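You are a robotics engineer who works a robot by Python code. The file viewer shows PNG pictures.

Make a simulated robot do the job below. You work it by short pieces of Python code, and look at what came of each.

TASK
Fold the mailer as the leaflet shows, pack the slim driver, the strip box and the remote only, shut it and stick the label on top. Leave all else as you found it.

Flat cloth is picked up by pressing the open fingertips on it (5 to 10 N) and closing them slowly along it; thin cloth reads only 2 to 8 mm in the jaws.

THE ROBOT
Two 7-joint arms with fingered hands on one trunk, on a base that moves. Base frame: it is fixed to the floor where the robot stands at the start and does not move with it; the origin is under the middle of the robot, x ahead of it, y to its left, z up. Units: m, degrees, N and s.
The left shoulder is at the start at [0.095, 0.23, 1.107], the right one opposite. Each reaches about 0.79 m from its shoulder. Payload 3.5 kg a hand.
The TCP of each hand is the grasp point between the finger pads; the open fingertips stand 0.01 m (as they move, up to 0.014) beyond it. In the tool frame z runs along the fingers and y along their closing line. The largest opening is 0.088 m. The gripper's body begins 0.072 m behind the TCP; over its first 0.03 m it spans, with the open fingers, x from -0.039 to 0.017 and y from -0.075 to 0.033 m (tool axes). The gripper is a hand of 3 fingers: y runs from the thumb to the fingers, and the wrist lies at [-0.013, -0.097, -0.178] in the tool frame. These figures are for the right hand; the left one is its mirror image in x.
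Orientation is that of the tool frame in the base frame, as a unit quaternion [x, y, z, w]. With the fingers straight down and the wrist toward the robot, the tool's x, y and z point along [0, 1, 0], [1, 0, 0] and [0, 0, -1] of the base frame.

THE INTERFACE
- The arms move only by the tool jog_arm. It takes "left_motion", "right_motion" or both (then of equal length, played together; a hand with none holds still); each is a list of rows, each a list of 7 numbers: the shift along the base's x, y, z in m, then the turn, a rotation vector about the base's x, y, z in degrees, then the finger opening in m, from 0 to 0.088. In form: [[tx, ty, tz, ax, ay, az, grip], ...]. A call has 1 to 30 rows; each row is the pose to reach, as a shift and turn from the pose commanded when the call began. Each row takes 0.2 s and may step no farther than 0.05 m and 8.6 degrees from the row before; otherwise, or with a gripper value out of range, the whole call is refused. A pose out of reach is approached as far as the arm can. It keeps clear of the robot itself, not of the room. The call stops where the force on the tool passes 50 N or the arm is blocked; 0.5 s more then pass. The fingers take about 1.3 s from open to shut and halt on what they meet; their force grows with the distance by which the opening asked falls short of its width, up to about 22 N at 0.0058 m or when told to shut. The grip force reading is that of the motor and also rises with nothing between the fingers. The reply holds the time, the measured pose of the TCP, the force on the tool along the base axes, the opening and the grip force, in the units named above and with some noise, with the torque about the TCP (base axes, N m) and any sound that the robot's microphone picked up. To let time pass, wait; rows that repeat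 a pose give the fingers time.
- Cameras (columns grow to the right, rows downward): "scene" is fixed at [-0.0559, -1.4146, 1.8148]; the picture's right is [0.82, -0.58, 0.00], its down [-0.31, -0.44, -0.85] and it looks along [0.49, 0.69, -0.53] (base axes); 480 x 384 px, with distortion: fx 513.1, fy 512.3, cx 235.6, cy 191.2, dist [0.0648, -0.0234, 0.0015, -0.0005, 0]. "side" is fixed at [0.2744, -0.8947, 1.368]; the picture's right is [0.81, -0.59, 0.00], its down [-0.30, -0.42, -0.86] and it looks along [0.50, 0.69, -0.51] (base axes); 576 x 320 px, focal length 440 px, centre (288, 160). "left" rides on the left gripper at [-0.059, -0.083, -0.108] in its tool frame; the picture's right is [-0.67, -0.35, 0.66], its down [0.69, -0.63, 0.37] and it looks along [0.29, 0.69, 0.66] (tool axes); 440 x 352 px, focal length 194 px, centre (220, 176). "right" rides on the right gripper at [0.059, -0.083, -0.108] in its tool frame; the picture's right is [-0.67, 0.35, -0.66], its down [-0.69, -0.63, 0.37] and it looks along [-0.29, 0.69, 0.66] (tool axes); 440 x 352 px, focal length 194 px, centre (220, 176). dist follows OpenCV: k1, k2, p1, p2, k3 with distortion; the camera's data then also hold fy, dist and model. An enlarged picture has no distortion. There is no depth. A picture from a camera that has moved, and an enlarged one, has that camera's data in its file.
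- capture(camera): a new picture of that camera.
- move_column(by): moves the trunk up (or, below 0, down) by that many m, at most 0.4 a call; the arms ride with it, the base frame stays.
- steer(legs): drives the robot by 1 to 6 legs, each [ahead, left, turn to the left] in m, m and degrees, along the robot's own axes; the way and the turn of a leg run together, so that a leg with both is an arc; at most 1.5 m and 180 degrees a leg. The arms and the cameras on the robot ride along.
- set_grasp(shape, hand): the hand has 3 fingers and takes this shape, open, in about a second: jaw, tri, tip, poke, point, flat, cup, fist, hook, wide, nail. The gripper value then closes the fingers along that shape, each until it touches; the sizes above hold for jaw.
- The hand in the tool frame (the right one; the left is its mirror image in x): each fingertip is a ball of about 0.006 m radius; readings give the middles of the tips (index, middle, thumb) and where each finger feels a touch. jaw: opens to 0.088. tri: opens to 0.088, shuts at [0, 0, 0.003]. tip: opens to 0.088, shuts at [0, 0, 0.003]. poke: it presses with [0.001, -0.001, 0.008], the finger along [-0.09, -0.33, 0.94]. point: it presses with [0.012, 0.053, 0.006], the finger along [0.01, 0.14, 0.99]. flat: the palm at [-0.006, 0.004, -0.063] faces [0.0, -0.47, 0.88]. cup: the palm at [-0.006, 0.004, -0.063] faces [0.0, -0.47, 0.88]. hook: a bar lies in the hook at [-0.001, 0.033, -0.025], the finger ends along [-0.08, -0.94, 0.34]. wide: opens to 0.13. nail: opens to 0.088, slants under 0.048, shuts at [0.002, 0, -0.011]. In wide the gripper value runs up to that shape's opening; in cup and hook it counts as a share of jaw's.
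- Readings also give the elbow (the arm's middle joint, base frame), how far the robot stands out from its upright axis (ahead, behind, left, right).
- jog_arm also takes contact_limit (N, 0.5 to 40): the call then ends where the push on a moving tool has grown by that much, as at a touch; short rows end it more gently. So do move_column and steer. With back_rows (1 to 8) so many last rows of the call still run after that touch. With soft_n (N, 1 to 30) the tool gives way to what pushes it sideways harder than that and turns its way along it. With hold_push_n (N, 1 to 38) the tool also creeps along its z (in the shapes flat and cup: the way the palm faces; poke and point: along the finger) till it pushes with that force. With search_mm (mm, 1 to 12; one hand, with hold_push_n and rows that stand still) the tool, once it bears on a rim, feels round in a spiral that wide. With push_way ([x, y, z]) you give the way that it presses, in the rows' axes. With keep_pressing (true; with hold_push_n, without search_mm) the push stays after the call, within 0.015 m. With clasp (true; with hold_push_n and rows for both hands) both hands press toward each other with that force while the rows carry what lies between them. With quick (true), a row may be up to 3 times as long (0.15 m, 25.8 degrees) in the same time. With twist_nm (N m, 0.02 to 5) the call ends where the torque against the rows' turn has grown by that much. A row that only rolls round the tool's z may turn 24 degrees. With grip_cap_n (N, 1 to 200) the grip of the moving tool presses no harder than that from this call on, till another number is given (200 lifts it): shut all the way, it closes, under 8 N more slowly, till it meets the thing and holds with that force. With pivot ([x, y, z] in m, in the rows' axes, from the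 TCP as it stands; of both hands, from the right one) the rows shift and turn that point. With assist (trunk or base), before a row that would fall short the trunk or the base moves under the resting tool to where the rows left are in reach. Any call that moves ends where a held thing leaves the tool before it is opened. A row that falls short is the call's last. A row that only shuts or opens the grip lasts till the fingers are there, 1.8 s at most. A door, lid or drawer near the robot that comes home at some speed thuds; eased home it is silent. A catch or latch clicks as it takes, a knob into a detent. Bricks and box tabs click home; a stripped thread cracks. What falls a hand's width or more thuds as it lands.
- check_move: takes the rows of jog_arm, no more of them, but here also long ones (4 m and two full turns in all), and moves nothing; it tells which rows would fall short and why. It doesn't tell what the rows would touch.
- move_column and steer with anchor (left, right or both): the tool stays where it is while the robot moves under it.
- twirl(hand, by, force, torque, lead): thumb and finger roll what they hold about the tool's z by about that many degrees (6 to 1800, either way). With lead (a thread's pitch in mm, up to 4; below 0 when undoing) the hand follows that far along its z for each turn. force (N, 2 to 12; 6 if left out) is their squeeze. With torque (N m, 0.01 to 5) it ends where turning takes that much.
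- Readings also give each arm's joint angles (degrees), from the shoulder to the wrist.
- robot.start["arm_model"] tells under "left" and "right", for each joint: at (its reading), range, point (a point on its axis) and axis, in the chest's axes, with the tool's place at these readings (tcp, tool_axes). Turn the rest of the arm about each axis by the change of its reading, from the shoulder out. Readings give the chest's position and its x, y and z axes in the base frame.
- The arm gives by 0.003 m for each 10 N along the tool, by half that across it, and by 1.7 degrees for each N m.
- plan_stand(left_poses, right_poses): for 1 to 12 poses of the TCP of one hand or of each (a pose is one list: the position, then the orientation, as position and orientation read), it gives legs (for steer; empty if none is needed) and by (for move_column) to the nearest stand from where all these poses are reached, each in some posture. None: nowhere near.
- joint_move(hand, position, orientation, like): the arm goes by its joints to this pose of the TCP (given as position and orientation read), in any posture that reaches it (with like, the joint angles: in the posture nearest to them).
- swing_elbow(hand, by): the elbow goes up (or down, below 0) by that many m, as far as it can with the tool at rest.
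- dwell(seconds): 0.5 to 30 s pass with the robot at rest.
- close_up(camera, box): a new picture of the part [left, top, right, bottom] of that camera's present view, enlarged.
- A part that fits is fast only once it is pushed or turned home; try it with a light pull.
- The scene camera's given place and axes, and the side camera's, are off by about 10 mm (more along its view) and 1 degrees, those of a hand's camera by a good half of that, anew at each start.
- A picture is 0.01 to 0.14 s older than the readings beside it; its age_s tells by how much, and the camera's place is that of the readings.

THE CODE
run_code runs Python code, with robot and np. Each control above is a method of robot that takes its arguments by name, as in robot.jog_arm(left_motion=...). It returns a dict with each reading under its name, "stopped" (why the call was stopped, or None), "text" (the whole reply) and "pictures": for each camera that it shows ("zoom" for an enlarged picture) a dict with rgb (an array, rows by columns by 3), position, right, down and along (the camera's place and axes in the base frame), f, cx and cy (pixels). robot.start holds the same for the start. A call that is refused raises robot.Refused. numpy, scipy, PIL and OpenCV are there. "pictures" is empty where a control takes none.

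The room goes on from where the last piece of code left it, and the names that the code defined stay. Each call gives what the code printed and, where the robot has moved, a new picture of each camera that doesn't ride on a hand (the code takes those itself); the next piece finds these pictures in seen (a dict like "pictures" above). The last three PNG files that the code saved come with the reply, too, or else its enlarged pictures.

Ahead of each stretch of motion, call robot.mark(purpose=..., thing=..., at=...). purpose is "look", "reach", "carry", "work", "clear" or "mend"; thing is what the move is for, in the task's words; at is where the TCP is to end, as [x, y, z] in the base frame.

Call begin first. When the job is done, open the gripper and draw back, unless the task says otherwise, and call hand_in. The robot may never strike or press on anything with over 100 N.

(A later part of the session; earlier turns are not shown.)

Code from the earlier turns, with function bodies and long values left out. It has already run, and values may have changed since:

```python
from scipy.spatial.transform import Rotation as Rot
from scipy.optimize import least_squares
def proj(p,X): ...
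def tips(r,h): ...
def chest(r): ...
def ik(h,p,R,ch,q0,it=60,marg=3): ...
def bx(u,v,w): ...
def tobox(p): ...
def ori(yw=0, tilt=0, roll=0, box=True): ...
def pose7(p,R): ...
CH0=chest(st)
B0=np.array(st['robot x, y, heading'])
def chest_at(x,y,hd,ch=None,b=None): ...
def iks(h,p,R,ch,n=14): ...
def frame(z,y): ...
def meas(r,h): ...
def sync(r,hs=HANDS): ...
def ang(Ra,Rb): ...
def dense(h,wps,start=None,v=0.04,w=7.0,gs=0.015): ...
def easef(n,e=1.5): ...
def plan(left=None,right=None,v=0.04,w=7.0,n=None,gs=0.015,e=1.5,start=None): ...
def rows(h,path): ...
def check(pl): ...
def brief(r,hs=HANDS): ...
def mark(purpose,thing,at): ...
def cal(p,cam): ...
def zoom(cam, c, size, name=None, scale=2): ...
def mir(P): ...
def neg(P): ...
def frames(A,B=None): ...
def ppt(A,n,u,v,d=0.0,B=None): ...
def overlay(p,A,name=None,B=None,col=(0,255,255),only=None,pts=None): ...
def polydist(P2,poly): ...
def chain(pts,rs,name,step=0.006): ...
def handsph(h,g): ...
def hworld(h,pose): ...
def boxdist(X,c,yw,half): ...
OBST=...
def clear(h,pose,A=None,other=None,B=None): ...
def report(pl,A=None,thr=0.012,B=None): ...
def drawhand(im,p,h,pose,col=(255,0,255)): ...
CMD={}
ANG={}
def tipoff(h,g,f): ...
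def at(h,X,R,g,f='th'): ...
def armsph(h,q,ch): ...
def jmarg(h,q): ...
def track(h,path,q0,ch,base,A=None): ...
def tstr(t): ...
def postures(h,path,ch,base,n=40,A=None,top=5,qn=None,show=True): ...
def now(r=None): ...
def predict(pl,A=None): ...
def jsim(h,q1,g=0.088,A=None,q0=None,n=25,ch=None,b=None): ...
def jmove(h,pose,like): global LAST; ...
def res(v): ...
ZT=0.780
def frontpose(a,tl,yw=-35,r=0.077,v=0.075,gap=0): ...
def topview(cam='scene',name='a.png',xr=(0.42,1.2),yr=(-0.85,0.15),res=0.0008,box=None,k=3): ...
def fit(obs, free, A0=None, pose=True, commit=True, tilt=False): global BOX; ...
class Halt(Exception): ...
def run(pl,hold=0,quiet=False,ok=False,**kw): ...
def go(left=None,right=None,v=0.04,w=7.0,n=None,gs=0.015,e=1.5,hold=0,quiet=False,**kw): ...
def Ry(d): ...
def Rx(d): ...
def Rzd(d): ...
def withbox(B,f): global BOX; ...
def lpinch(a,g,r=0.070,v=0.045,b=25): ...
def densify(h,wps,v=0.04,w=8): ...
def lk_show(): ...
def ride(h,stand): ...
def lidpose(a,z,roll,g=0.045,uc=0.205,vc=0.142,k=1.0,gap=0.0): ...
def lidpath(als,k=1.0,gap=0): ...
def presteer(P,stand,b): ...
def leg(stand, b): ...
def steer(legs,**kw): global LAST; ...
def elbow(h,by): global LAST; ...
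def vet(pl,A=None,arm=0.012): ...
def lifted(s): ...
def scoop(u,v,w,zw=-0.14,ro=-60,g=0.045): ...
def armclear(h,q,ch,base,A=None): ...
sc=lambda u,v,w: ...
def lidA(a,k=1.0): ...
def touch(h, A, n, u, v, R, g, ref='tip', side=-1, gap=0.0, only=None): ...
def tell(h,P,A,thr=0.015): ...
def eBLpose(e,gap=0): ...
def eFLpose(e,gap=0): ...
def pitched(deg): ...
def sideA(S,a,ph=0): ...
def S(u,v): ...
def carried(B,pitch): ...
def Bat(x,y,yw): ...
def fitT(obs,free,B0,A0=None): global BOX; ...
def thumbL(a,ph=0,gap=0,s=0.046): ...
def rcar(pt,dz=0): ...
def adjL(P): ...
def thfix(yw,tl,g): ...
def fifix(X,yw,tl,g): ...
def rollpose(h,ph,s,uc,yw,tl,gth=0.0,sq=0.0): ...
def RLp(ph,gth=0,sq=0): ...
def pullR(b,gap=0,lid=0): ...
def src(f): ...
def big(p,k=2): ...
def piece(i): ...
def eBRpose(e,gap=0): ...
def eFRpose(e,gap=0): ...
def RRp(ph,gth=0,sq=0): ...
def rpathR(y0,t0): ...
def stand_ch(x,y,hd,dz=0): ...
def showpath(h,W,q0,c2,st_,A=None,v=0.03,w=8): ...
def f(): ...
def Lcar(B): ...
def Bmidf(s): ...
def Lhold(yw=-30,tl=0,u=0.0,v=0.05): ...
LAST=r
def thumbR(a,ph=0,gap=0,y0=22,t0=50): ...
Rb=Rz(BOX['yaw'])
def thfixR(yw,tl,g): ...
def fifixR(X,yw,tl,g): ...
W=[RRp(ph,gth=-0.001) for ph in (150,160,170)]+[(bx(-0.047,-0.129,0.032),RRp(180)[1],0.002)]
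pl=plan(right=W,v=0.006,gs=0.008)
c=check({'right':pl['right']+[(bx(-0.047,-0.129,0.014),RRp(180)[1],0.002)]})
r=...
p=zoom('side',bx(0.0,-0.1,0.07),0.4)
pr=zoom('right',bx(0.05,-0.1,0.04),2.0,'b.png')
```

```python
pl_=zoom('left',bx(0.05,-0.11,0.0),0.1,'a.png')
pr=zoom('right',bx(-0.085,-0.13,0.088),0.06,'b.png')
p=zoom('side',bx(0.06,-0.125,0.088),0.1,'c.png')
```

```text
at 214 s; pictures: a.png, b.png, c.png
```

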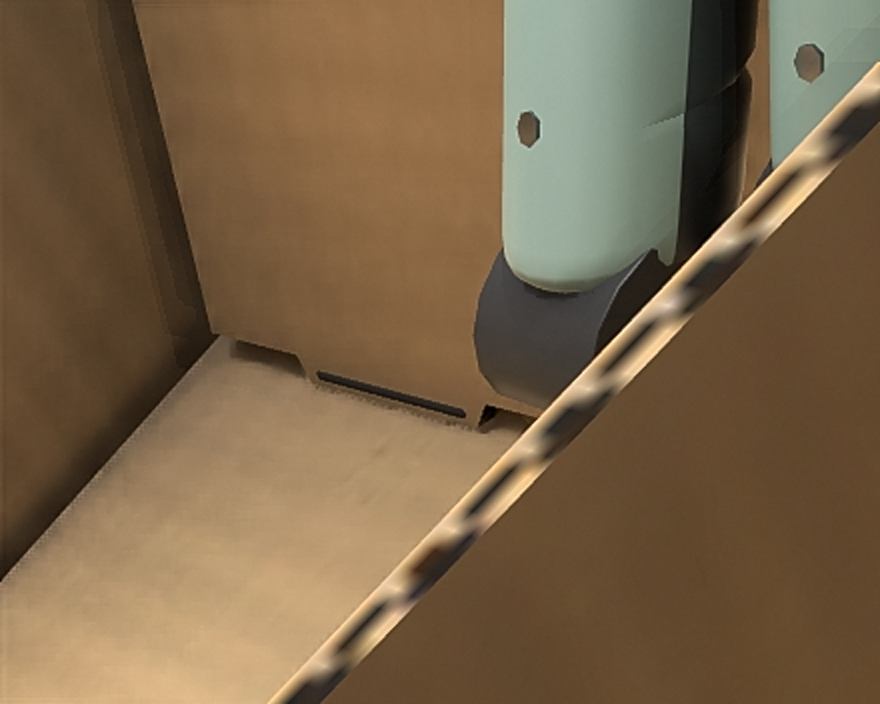

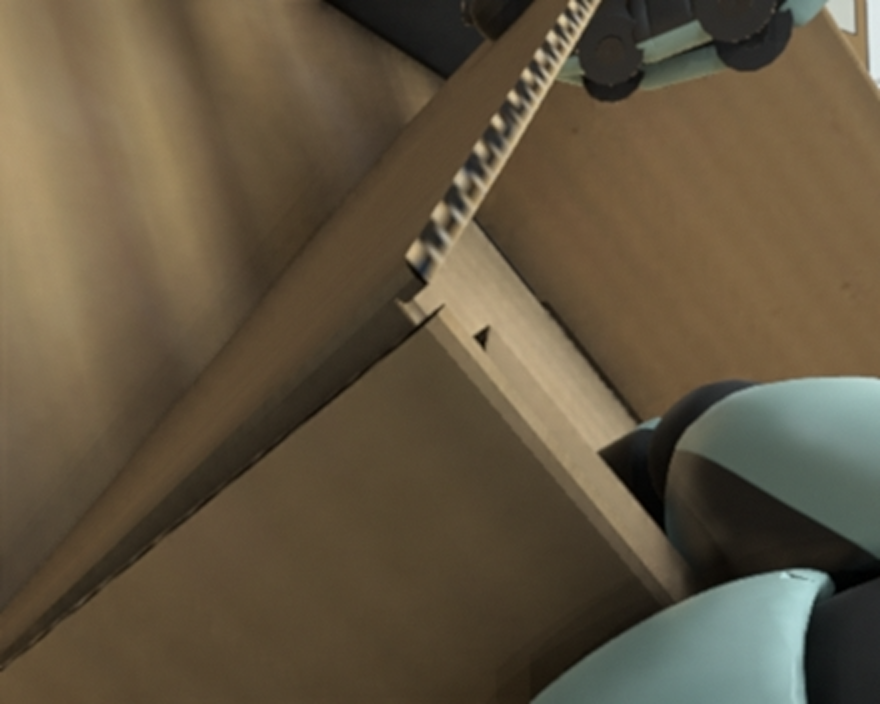

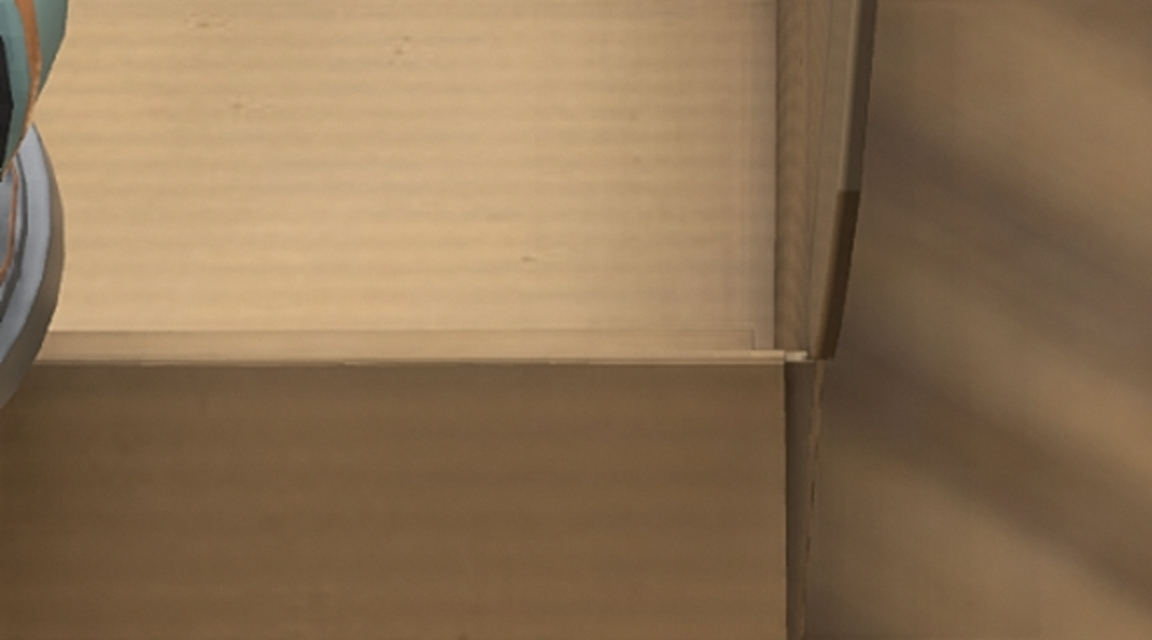

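```python
c0=CMD['right']; print(tobox(c0[0]))
mark('mend','inner side wall (right)',bx(-0.047,-0.129,0.028))
r=go(right=[(c0[0]+[0,0,0.012]+Rb@[0,0.003,0],c0[1],0.0),(c0[0]+[0,0,0.018],c0[1],0.0)],n=6,e=1.0,hold=2,grip_cap_n=200)
pl_=zoom('left',bx(0.05,-0.11,0.0),0.1,'a.png')
pr=zoom('right',bx(-0.085,-0.13,0.088),0.06,'b.png')
p=zoom('side',bx(0.0,-0.1,0.07),0.4); overlay(p,sideA('R',90,180),'c.png')
```

```text
[-0.0475 -0.127   0.0154]
t=216.3 stopped=None
 L box=[-0.0905  0.0485  0.062 ] err=[0.6 0.6 4.2] ang=0.4 F=[-1.6  1.2 18.5] M=[0.0, -0.02, 0.01] w=0.0029 gf=20.3 q=[99, 32, -139, 85, 26, -28, 139]
 R box=[-0.0487 -0.1295  0.0273] err=[-2.4 -1.3 -6.1] ang=0.4 F=[1.9 2.9 0.1] M=[-0.05, -0.02, -0.01] w=0.0177 gf=21.5 q=[82, 14, -124, 33, -14, 45, 83]
 | left_mean force: [-2.88, 1.78, 19.63] | left_still pressing with: 18 | left_touch: [[-0.0012, 0.003, 0.0011], [0.0077, 0.0028, 0.0026], [0.0011, -0.0011, 0.0018]] | right_mean force: [2.84, 3.1, -0.84] | right_touch: [[0.0067, 0.0095, 0.0035], [-0.0098, 0.0107, 0.0029], [0.0005, -0.0071, 0.0012]] | right joints allow a turn about the tool's z of: [50.0, 0.0] | stops so far: 1
at 216 s; pictures: scene, side, a.png, b.png, c.png
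```

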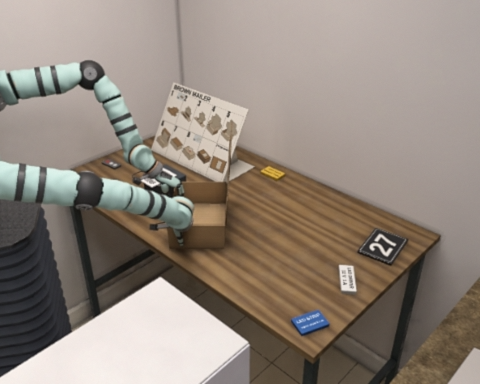

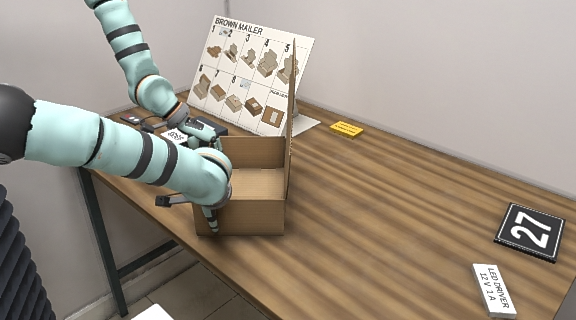

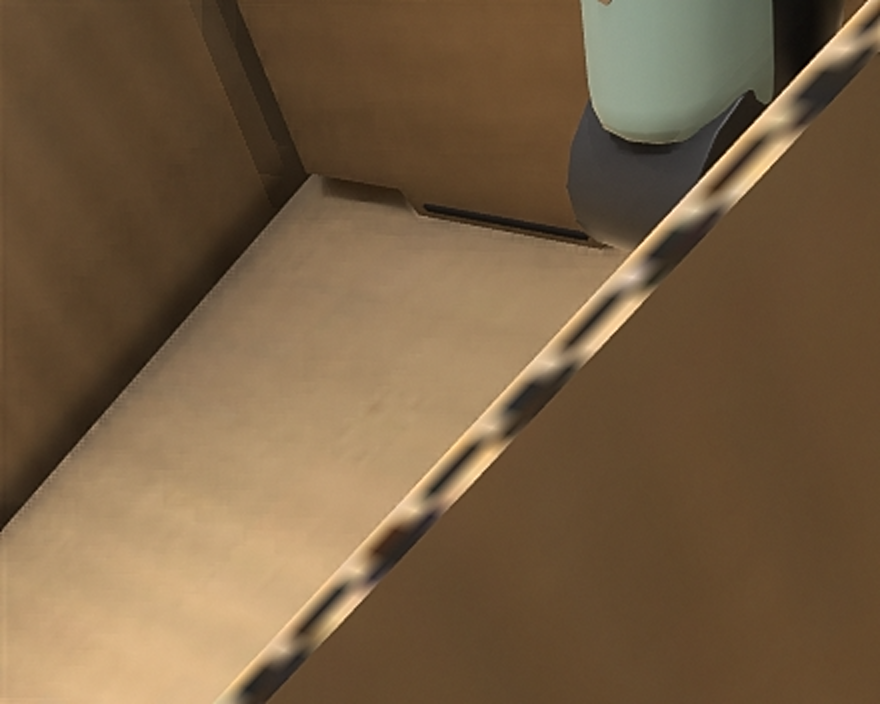

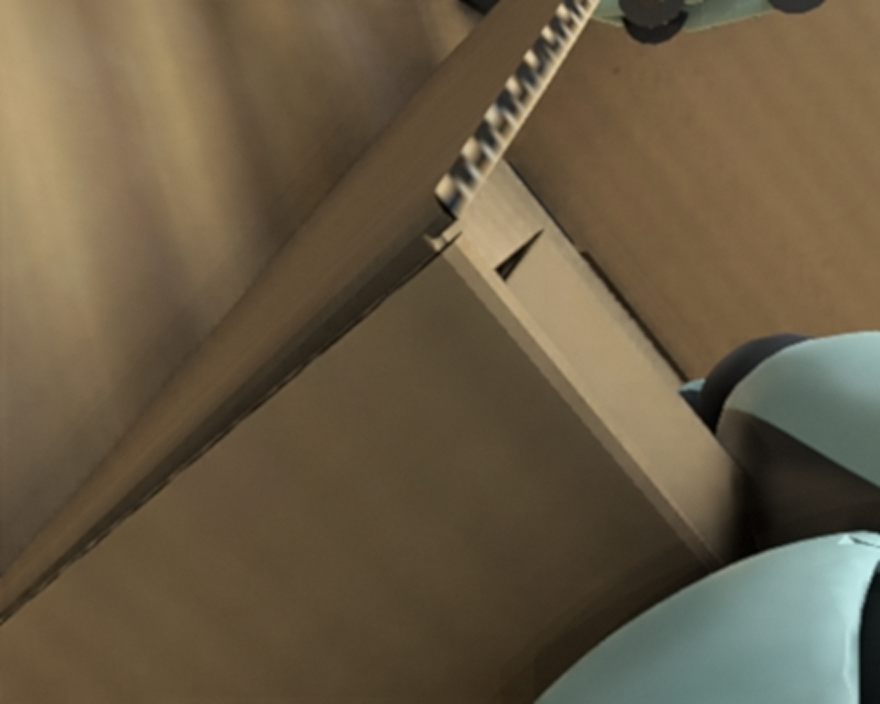

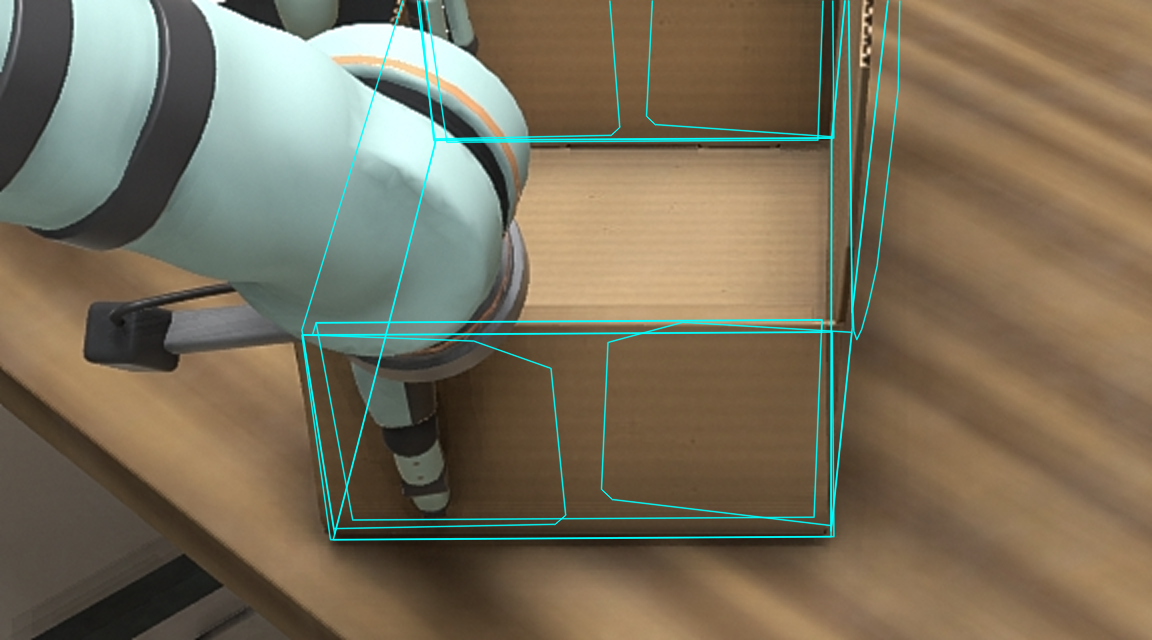

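```python
c0=CMD['right']; th=c0[0]+c0[1]@tipoff('right',0.0177,'th')
P=at('right',th+Rb@[0,-0.005,0.0],ori(88,6),0.0177,'th')
print(tobox(P[0]))
r=go(right=[(P[0],P[1],0.0)],n=5,e=1.0,hold=2)
pl_=zoom('left',bx(0.05,-0.11,0.0),0.1,'a.png')
pr=zoom('right',bx(-0.085,-0.13,0.088),0.06,'b.png')
p=zoom('side',bx(0.0,-0.1,0.07),0.4); overlay(p,sideA('R',90,180),'c.png')
```

```text
[-0.0475 -0.1324  0.035 ]
t=218.0 stopped=None
 L box=[-0.091   0.0472  0.061 ] err=[-0.6 -0.2  3.2] ang=0.4 F=[-4.9 -4.1 17.5] M=[0.01, -0.03, -0.06] w=0.0029 gf=20.5 q=[99, 32, -139, 85, 25, -28, 139]
 R box=[-0.0482 -0.1328  0.0299] err=[-0.8  0.1 -5.1] ang=1.4 F=[ 4.2  6.9 -2. ] M=[-0.57, 0.25, 0.07] w=0.0093 gf=22.0 q=[80, 18, -119, 36, -12, 44, 77]
 | left_mean force: [-4.95, -4.42, 16.73] | left_still pressing with: 18 | left_touch: [[-0.0013, 0.0034, 0.0009], [0.0076, 0.0025, 0.0025], [-0.0003, -0.0014, 0.0022]] | right_mean force: [4.82, 8.3, -1.86] | right_touch: [[0.0038, 0.0058, 0.0022], [-0.0101, 0.0064, 0.0017], [-0.0012, -0.0061, 0.0019]] | right joints allow a turn about the tool's z of: [140.0, 0.0] | stops so far: 1
at 218 s; pictures: scene, side, a.png, b.png, c.png
```

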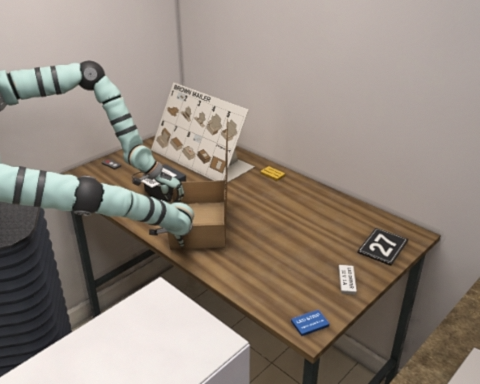

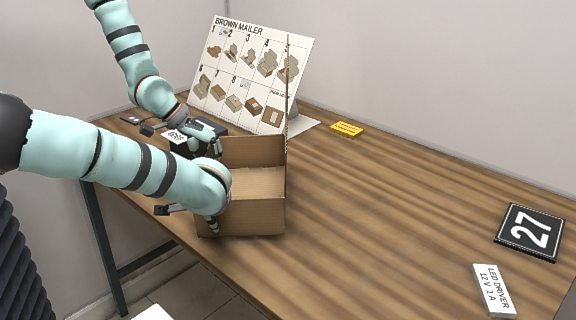

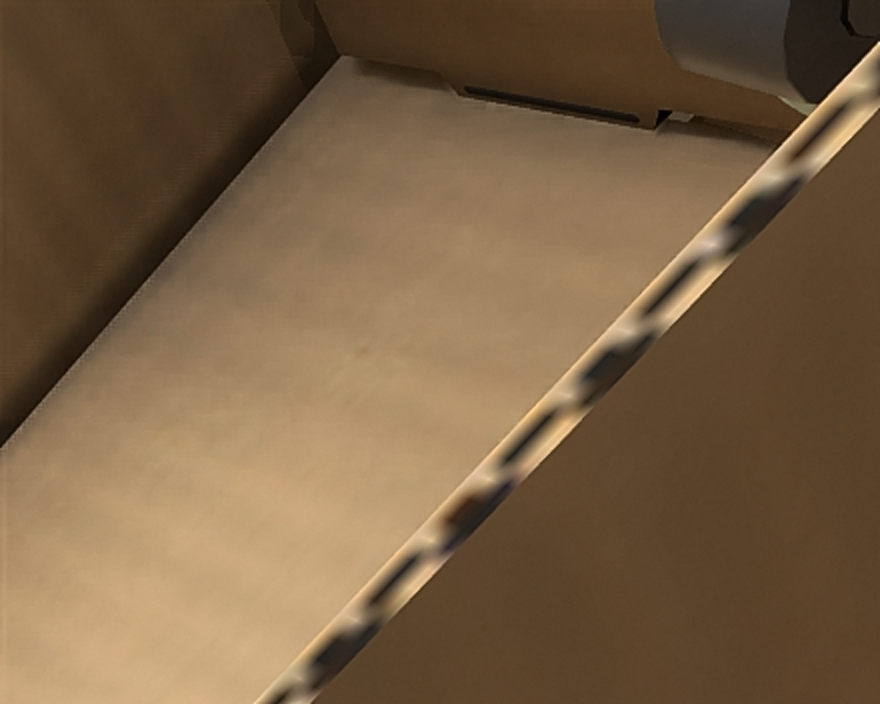

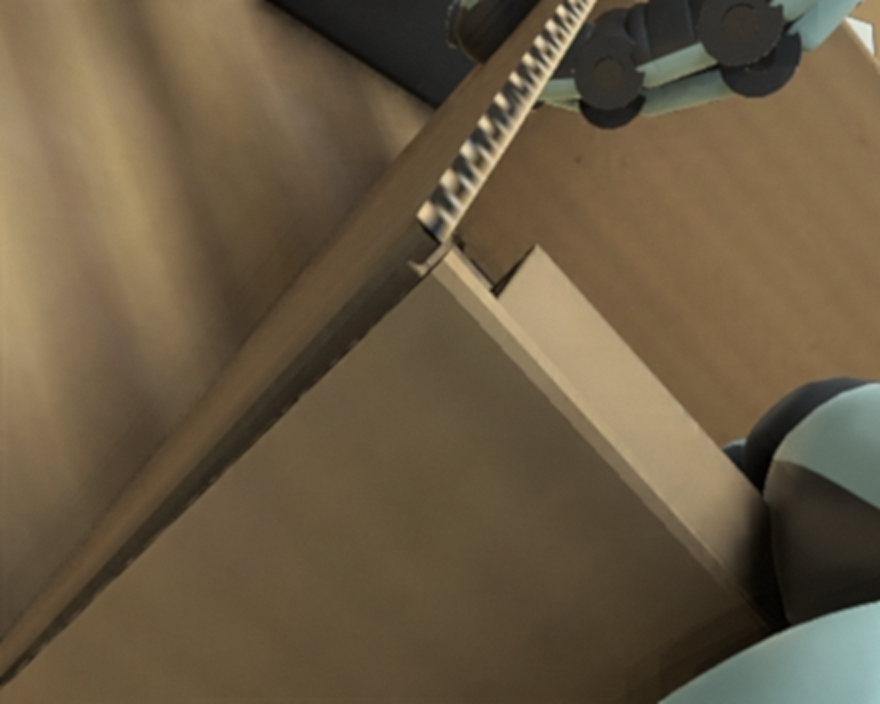

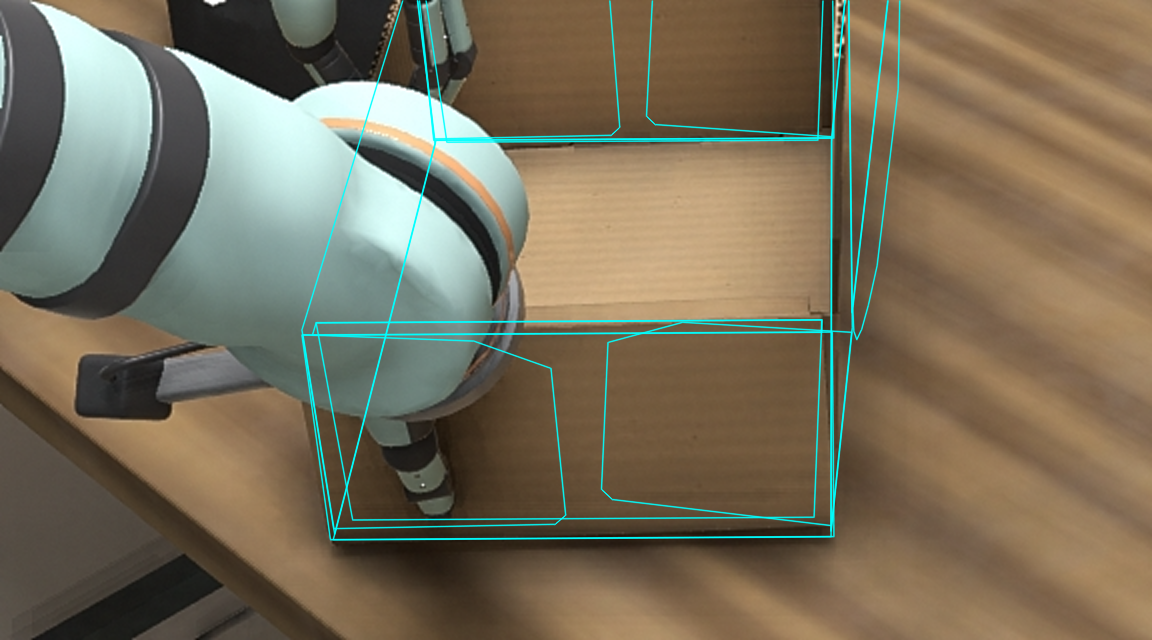

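```python
print(LAST['right_fingertips'])
c0=CMD['right']; P=at('right',c0[0]+c0[1]@tipoff('right',0.01,'th'),ori(88,2),0.01,'th')
mark('work','inner side wall (right)',bx(-0.047,-0.131,0.021))
r=go(right=[(P[0]+Rb@[0,-0.001,0],P[1],0.0)],n=3,e=1.0,hold=6,hold_push_n=28)
pl_=zoom('left',bx(0.05,-0.13,0.0),0.1,'a.png')
pr=zoom('right',bx(-0.085,-0.13,0.088),0.06,'b.png')
p=zoom('side',bx(0.0,-0.1,0.07),0.4); overlay(p,sideA('R',90,180),'c.png')
```

```text
[[0.0045, 0.0091, 0.0037], [-0.0099, 0.0097, 0.0014], [-0.0007, -0.0092, 0.0014]]
t=220.2 stopped=None
 L box=[-0.0932  0.0468  0.0601] err=[-2.6  0.7  2.3] ang=0.6 F=[-0.2 -4.  17.5] M=[-0.01, 0.0, -0.06] w=0.0029 gf=20.3 q=[98, 32, -138, 83, 25, -27, 139]
 R box=[-0.0474 -0.1359  0.0223] err=[ -1.5  -2.3 -11.9] ang=0.4 F=[-6.9  1.8 27.5] M=[0.09, 0.03, 0.04] w=0.0073 gf=22.9 q=[78, 12, -121, 25, -14, 50, 77]
 | left_mean force: [-0.98, -3.48, 16.26] | left_still pressing with: 18 | left_touch: [[-0.0014, 0.0023, 0.0012], [0.0081, 0.0029, 0.0028], [0.0001, 0.0001, 0.0022]] | right_mean force: [-6.65, 1.68, 26.3] | right_touch: [[0.0048, 0.0041, 0.0032], [-0.0096, 0.0044, 0.0017], [0.0004, -0.0051, 0.0012]] | right joints allow a turn about the tool's z of: [130.0, 0.0] | heard: click, click | stops so far: 1
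at 220 s; pictures: scene, side, a.png, b.png, c.png
```

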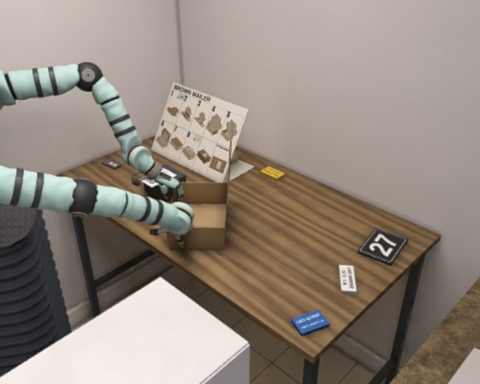

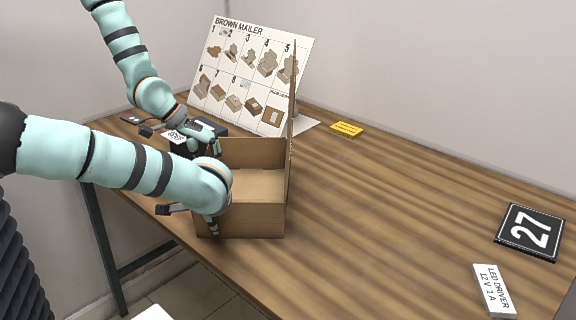

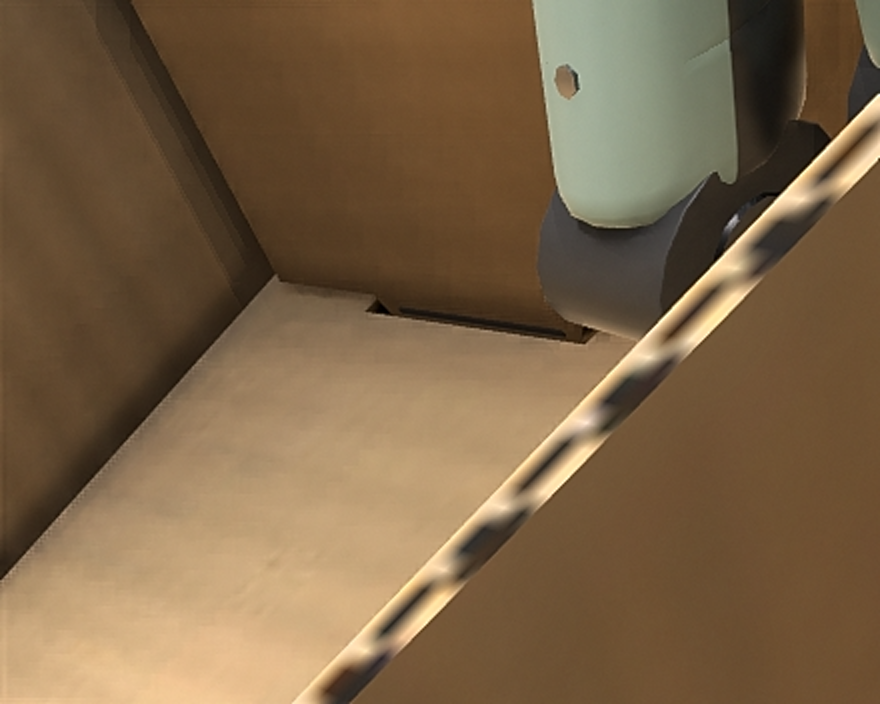

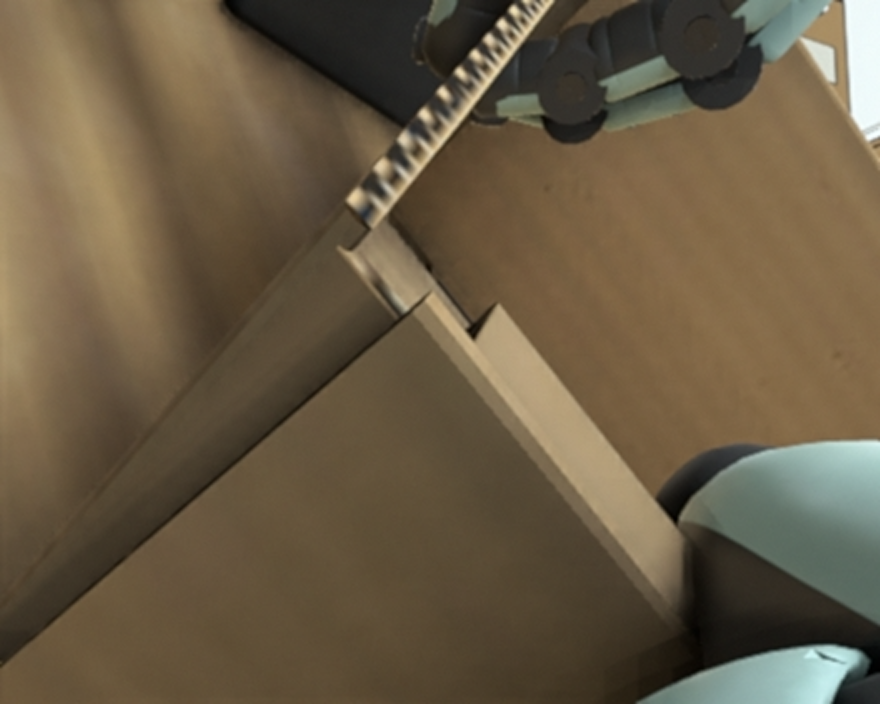

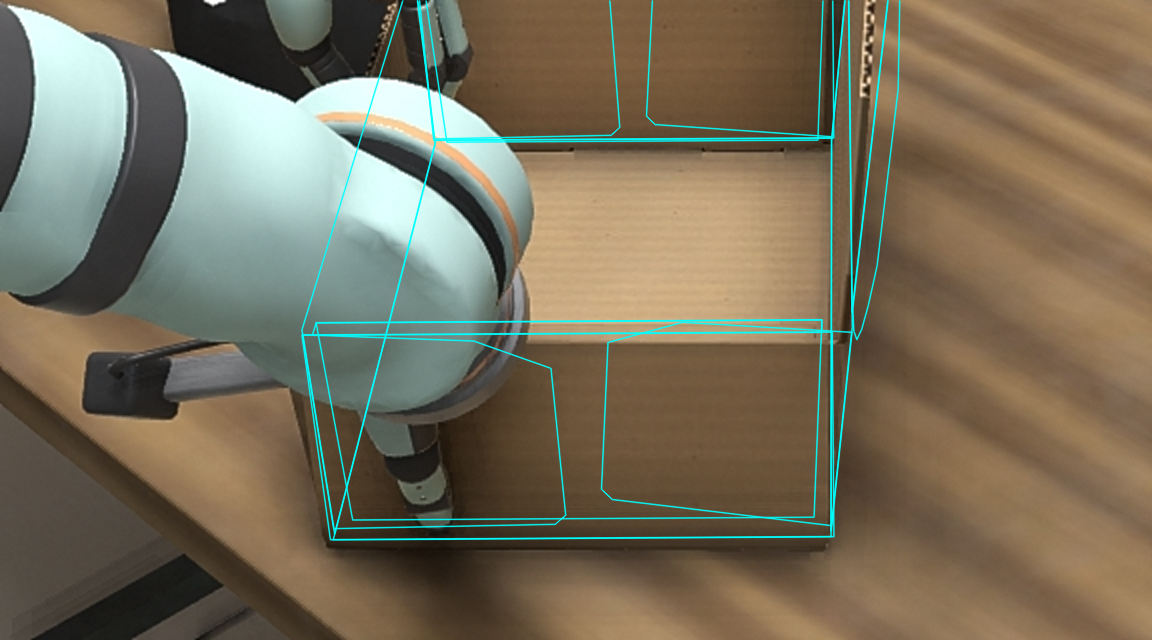

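```python
ANG.update(oR=90,sR=88,iR=92,eFR=90,eBR=90,front=87,back=87.5,lid=0)
pD1=zoom('side',[0.87,-0.66,0.79],0.2,'a.png')
pD2=zoom('scene',[0.87,-0.66,0.79],0.2,'b.png')
pS2=zoom('scene',[0.665,-0.72,0.79],0.16,'c.png')
```

```text
at 220 s; pictures: a.png, b.png, c.png
```

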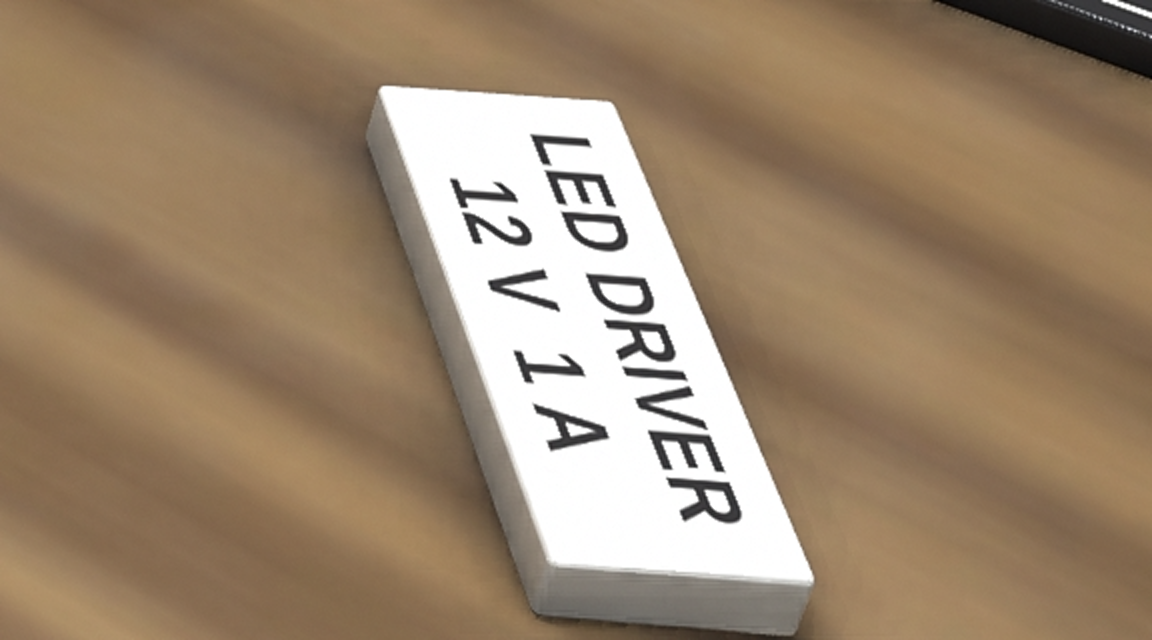

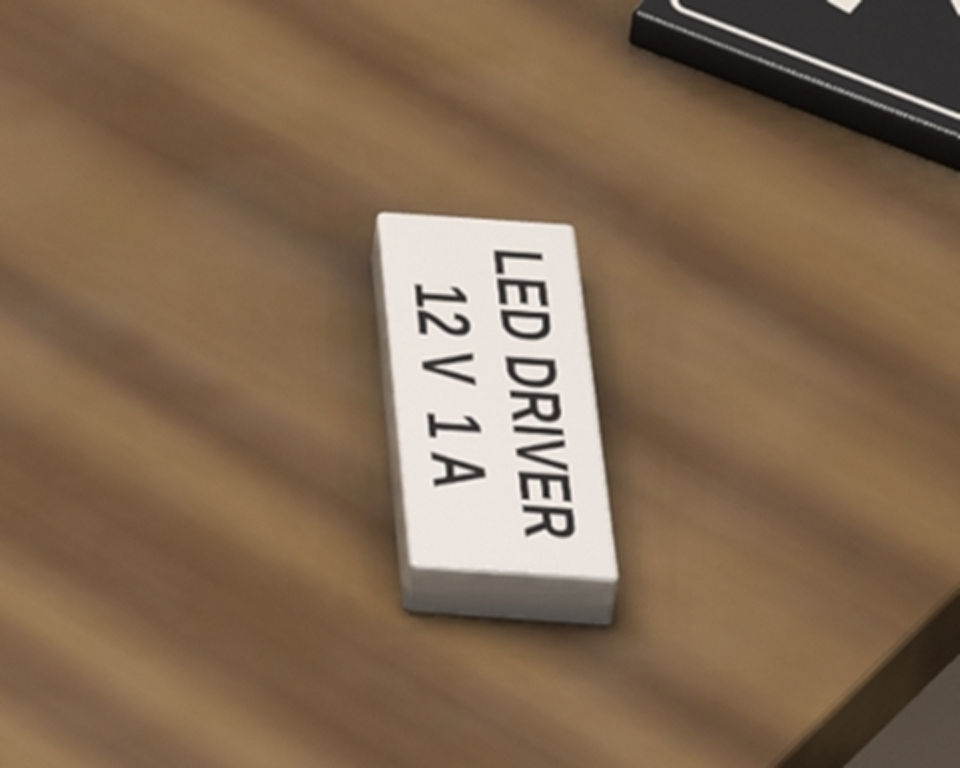

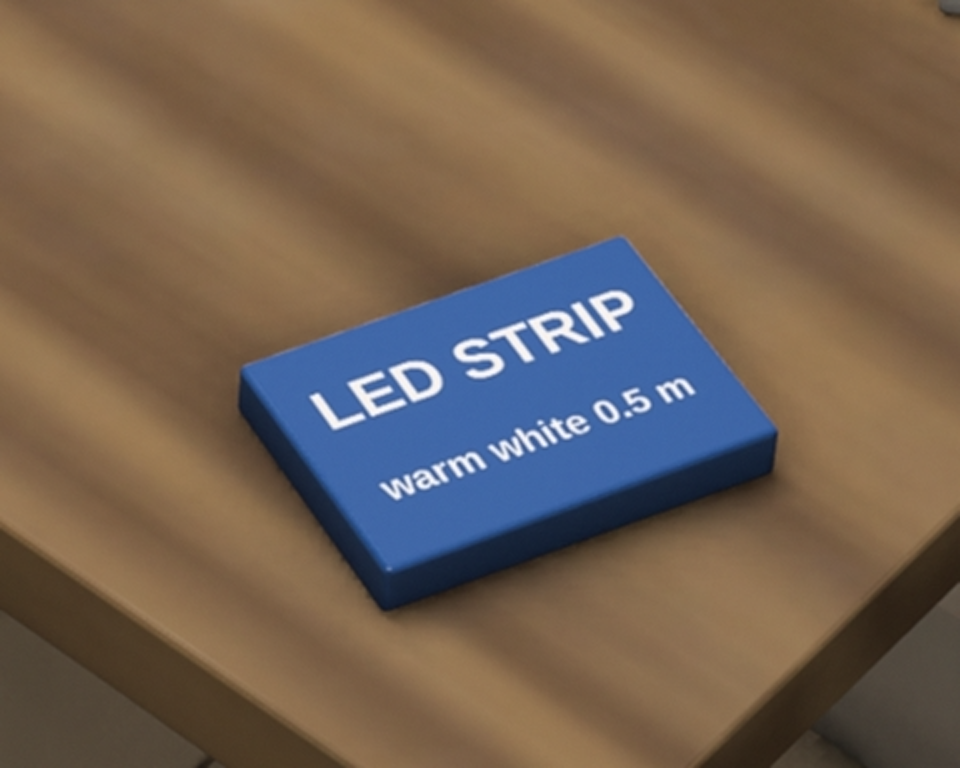

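```python
def fitblock(obs,x0):
    # obs: (picture, su, sv, top(1)/bottom(0), pixel); x: cx, cy, yaw(deg), L, W, H
    def pt(x,su,sv,t): return np.array([x[0],x[1],ZT])+Rzd(x[2])@[su*x[3]/2,sv*x[4]/2,t*x[5]]
    def rs(x): return np.concatenate([(proj(p,pt(x,su,sv,t))[0]-px)*((pt(x,su,sv,t)-p['position'])@p['along'])/p['f']*1000 for p,su,sv,t,px in obs])
    s=least_squares(rs,x0,x_scale=[.001,.001,1,.001,.001,.001]); print(np.round(s.x,4),np.round(np.linalg.norm(s.fun.reshape(-1,2),axis=1),1)); return s.x
oD1=[(pD1,1,1,1,(380,85)),(pD1,1,-1,1,(613,101)),(pD1,-1,1,1,(549,563)),(pD1,-1,-1,1,(815,582)),(pD1,-1,1,0,(533,614)),(pD1,-1,-1,0,(797,636)),(pD1,1,1,0,(365,135))]
oD2=[(pD2,1,1,1,(377,211)),(pD2,1,-1,1,(574,224)),(pD2,-1,1,1,(409,566)),(pD2,-1,-1,1,(619,579)),(pD2,-1,1,0,(403,611)),(pD2,-1,-1,0,(613,625))]
x0=[0.87,-0.66,45,0.11,0.04,0.012]
fitblock(oD1,x0); fitblock(oD2,x0); DRV=fitblock(oD1+oD2,x0)
STR=fitblock([(pS2,-1,1,1,(241,367)),(pS2,1,1,1,(623,235)),(pS2,1,-1,1,(778,431)),(pS2,-1,-1,1,(389,571)),(pS2,-1,-1,0,(386,612)),(pS2,1,-1,0,(774,473)),(pS2,-1,1,0,(238,408))],[0.665,-0.72,-15,0.083,0.054,0.012])
pR1=zoom('side',[0.597,0.39,0.79],0.2,'a.png')
pR2=zoom('scene',[0.597,0.39,0.79],0.2,'b.png')
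pLb=zoom('scene',[0.65,0.075,0.85],0.3,'c.png')
```

```text
[ 0.8692 -0.6608 48.2503  0.1097  0.0415  0.0125] [0.1 0.1 0.3 0.3 0.1 0.2 0. ]
[ 0.8691 -0.6604 48.3932  0.1101  0.0419  0.0124] [0.1 0.  0.2 0.3 0.1 0.2]
[ 0.869  -0.6608 48.2996  0.1097  0.0417  0.0127] [0.4 0.1 0.2 0.2 0.3 0.2 0.3 0.4 0.3 0.5 0.2 0.2 0.3]
[  0.6673  -0.7222 -11.5168   0.0839   0.0553   0.0109] [0.1 0.1 0.2 0.1 0.2 0.2 0.1]
at 220 s; pictures: a.png, b.png, c.png
```

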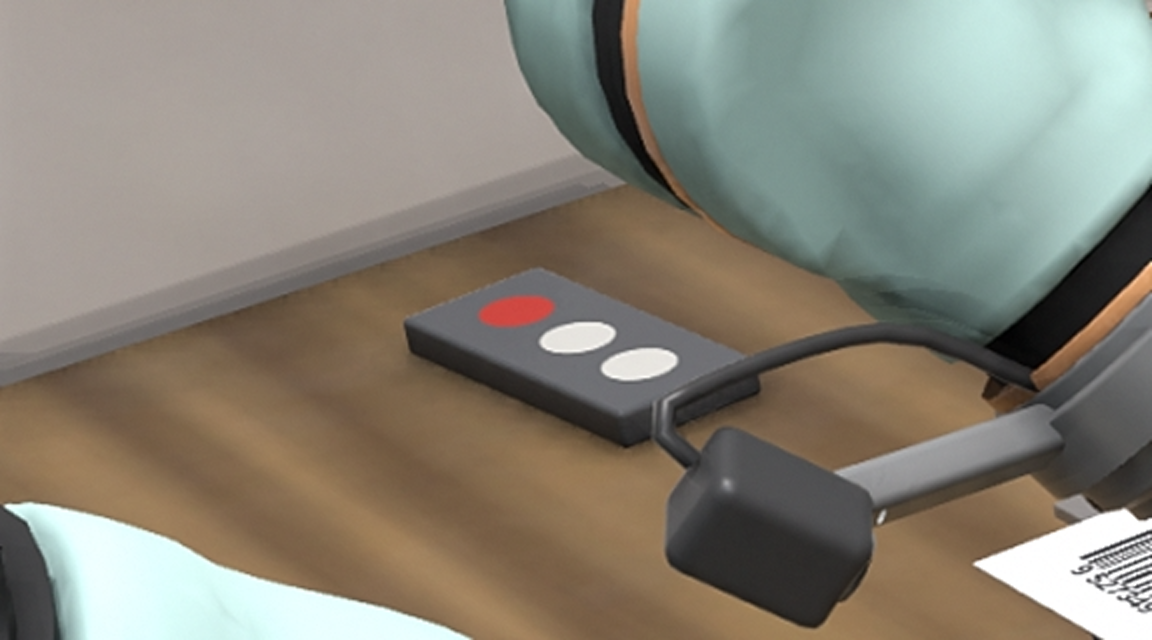

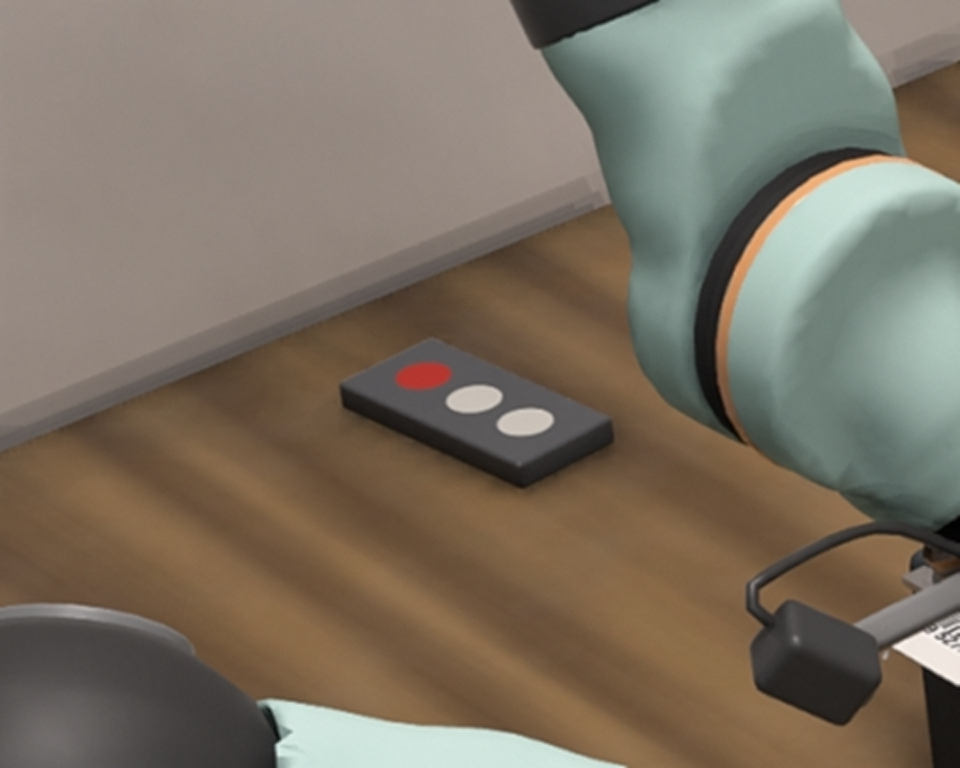

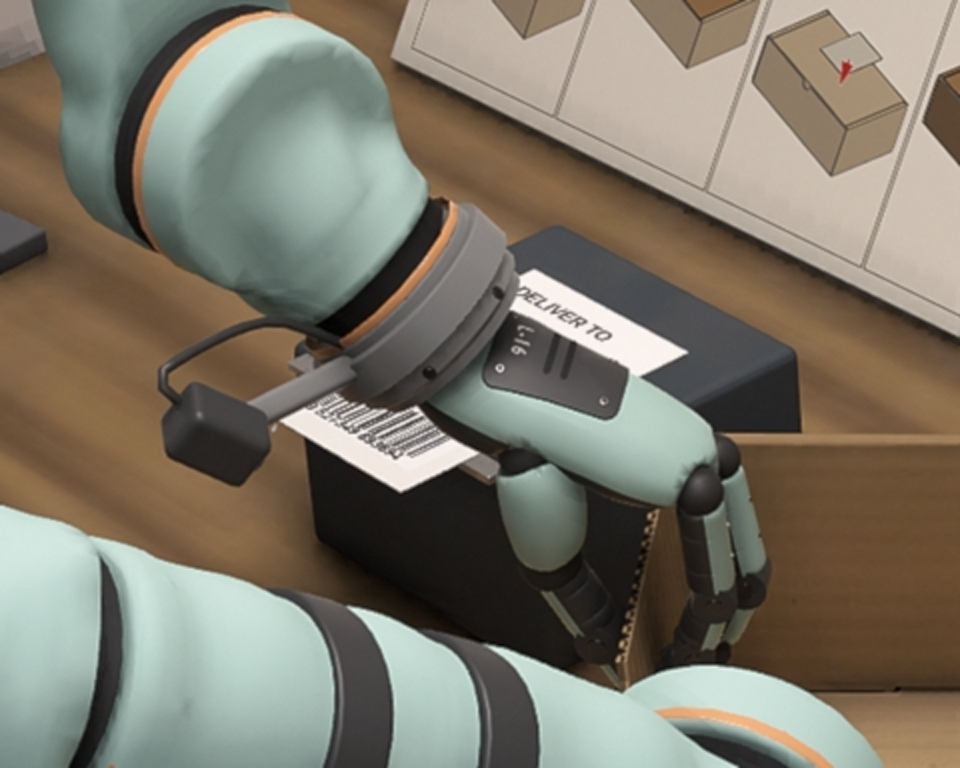

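```python
oR1=[(pR1,1,1,1,(403,319)),(pR1,1,-1,1,(540,265)),(pR1,-1,1,1,(620,415)),(pR1,1,1,0,(408,351)),(pR1,-1,1,0,(625,448)),(pR1,-1,-1,0,(761,393))]
oR2=[(pR2,1,1,1,(339,385)),(pR2,1,-1,1,(434,337)),(pR2,-1,-1,1,(613,419)),(pR2,-1,1,1,(520,467)),(pR2,1,1,0,(341,407)),(pR2,-1,1,0,(524,489)),(pR2,-1,-1,0,(614,440))]
x0=[0.597,0.39,100,0.085,0.04,0.008]; fitblock(oR1,x0); fitblock(oR2,x0); REM=fitblock(oR1+oR2,x0)
print(OBST['wallL'], 'wall dist of remote', boxdist(np.array([[REM[0],REM[1],0.8]]),*OBST['wallL']))
CHhi=now()[0]; bhi=now()[1]; print(CHhi, CH0, B0)
def stand2(x,y,hd,z):
    # chest for a trunk height z (1.0837: start, 1.219: now), by blending the two known states
    a=chest_at(x,y,hd,CH0,B0); c=chest_at(x,y,hd,CHhi,bhi); s=(z-CH0[0][2])/(CHhi[0][2]-CH0[0][2])
    Rr=Rot.from_matrix(a[1]).inv()*Rot.from_matrix(c[1]); return (a[0]+(c[0]-a[0])*s,(Rot.from_matrix(a[1])*Rot.from_rotvec(Rr.as_rotvec()*s)).as_matrix())
def pickpose(X,hd,g,tl=0,dz=0): return (np.array([X[0],X[1],ZT+0.0115+dz]),ori(hd,tl,box=False),g)
PD=pickpose(DRV,DRV[2]-90,0.06); PS=pickpose(STR,STR[2]+90,0.072)
def pose7(P): return list(map(float,P[0]))+list(map(float,Rot.from_matrix(P[1]).as_quat()))
r_=robot.plan_stand(right_poses=[pose7(PD),pose7(PS)]); print(r_['text'][:600])
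```

```text
[  0.5951   0.3896 106.179    0.08     0.0352   0.0079] [0.2 0.3 0.3 0.3 0.1 0.3]
[  0.5954   0.3891 106.7174   0.0793   0.0353   0.0073] [0.1 0.6 0.1 0.2 0.4 0.4 0.7]
[  0.5952   0.3891 106.4593   0.0796   0.0353   0.0077] [0.3 0.6 0.3 0.6 0.4 0.6 0.6 0.6 0.3 0.6 0.3 0.7 0.6]
(array([0.2774, 0.9226, 0.78  ]), 10.5, array([3. , 0.5, 3. ])) wall dist of remote [0.0824]
(array([0.0253, 0.0181, 1.2191]), array([[ 0.912 ,  0.4059,  0.0589],
       [-0.405 ,  0.9139, -0.0275],
       [-0.065 ,  0.0012,  0.9979]])) (array([ 0.0397, -0.0014,  1.0837]), array([[ 0.9748,  0.    ,  0.2232],
       [ 0.0003,  1.    , -0.0014],
       [-0.2232,  0.0014,  0.9748]])) [ 0.0032 -0.      0.3   ]
legs: [[0.375, -0.075, 0.0]]
by: -0.2
at 220 s; pictures: scene, side
```

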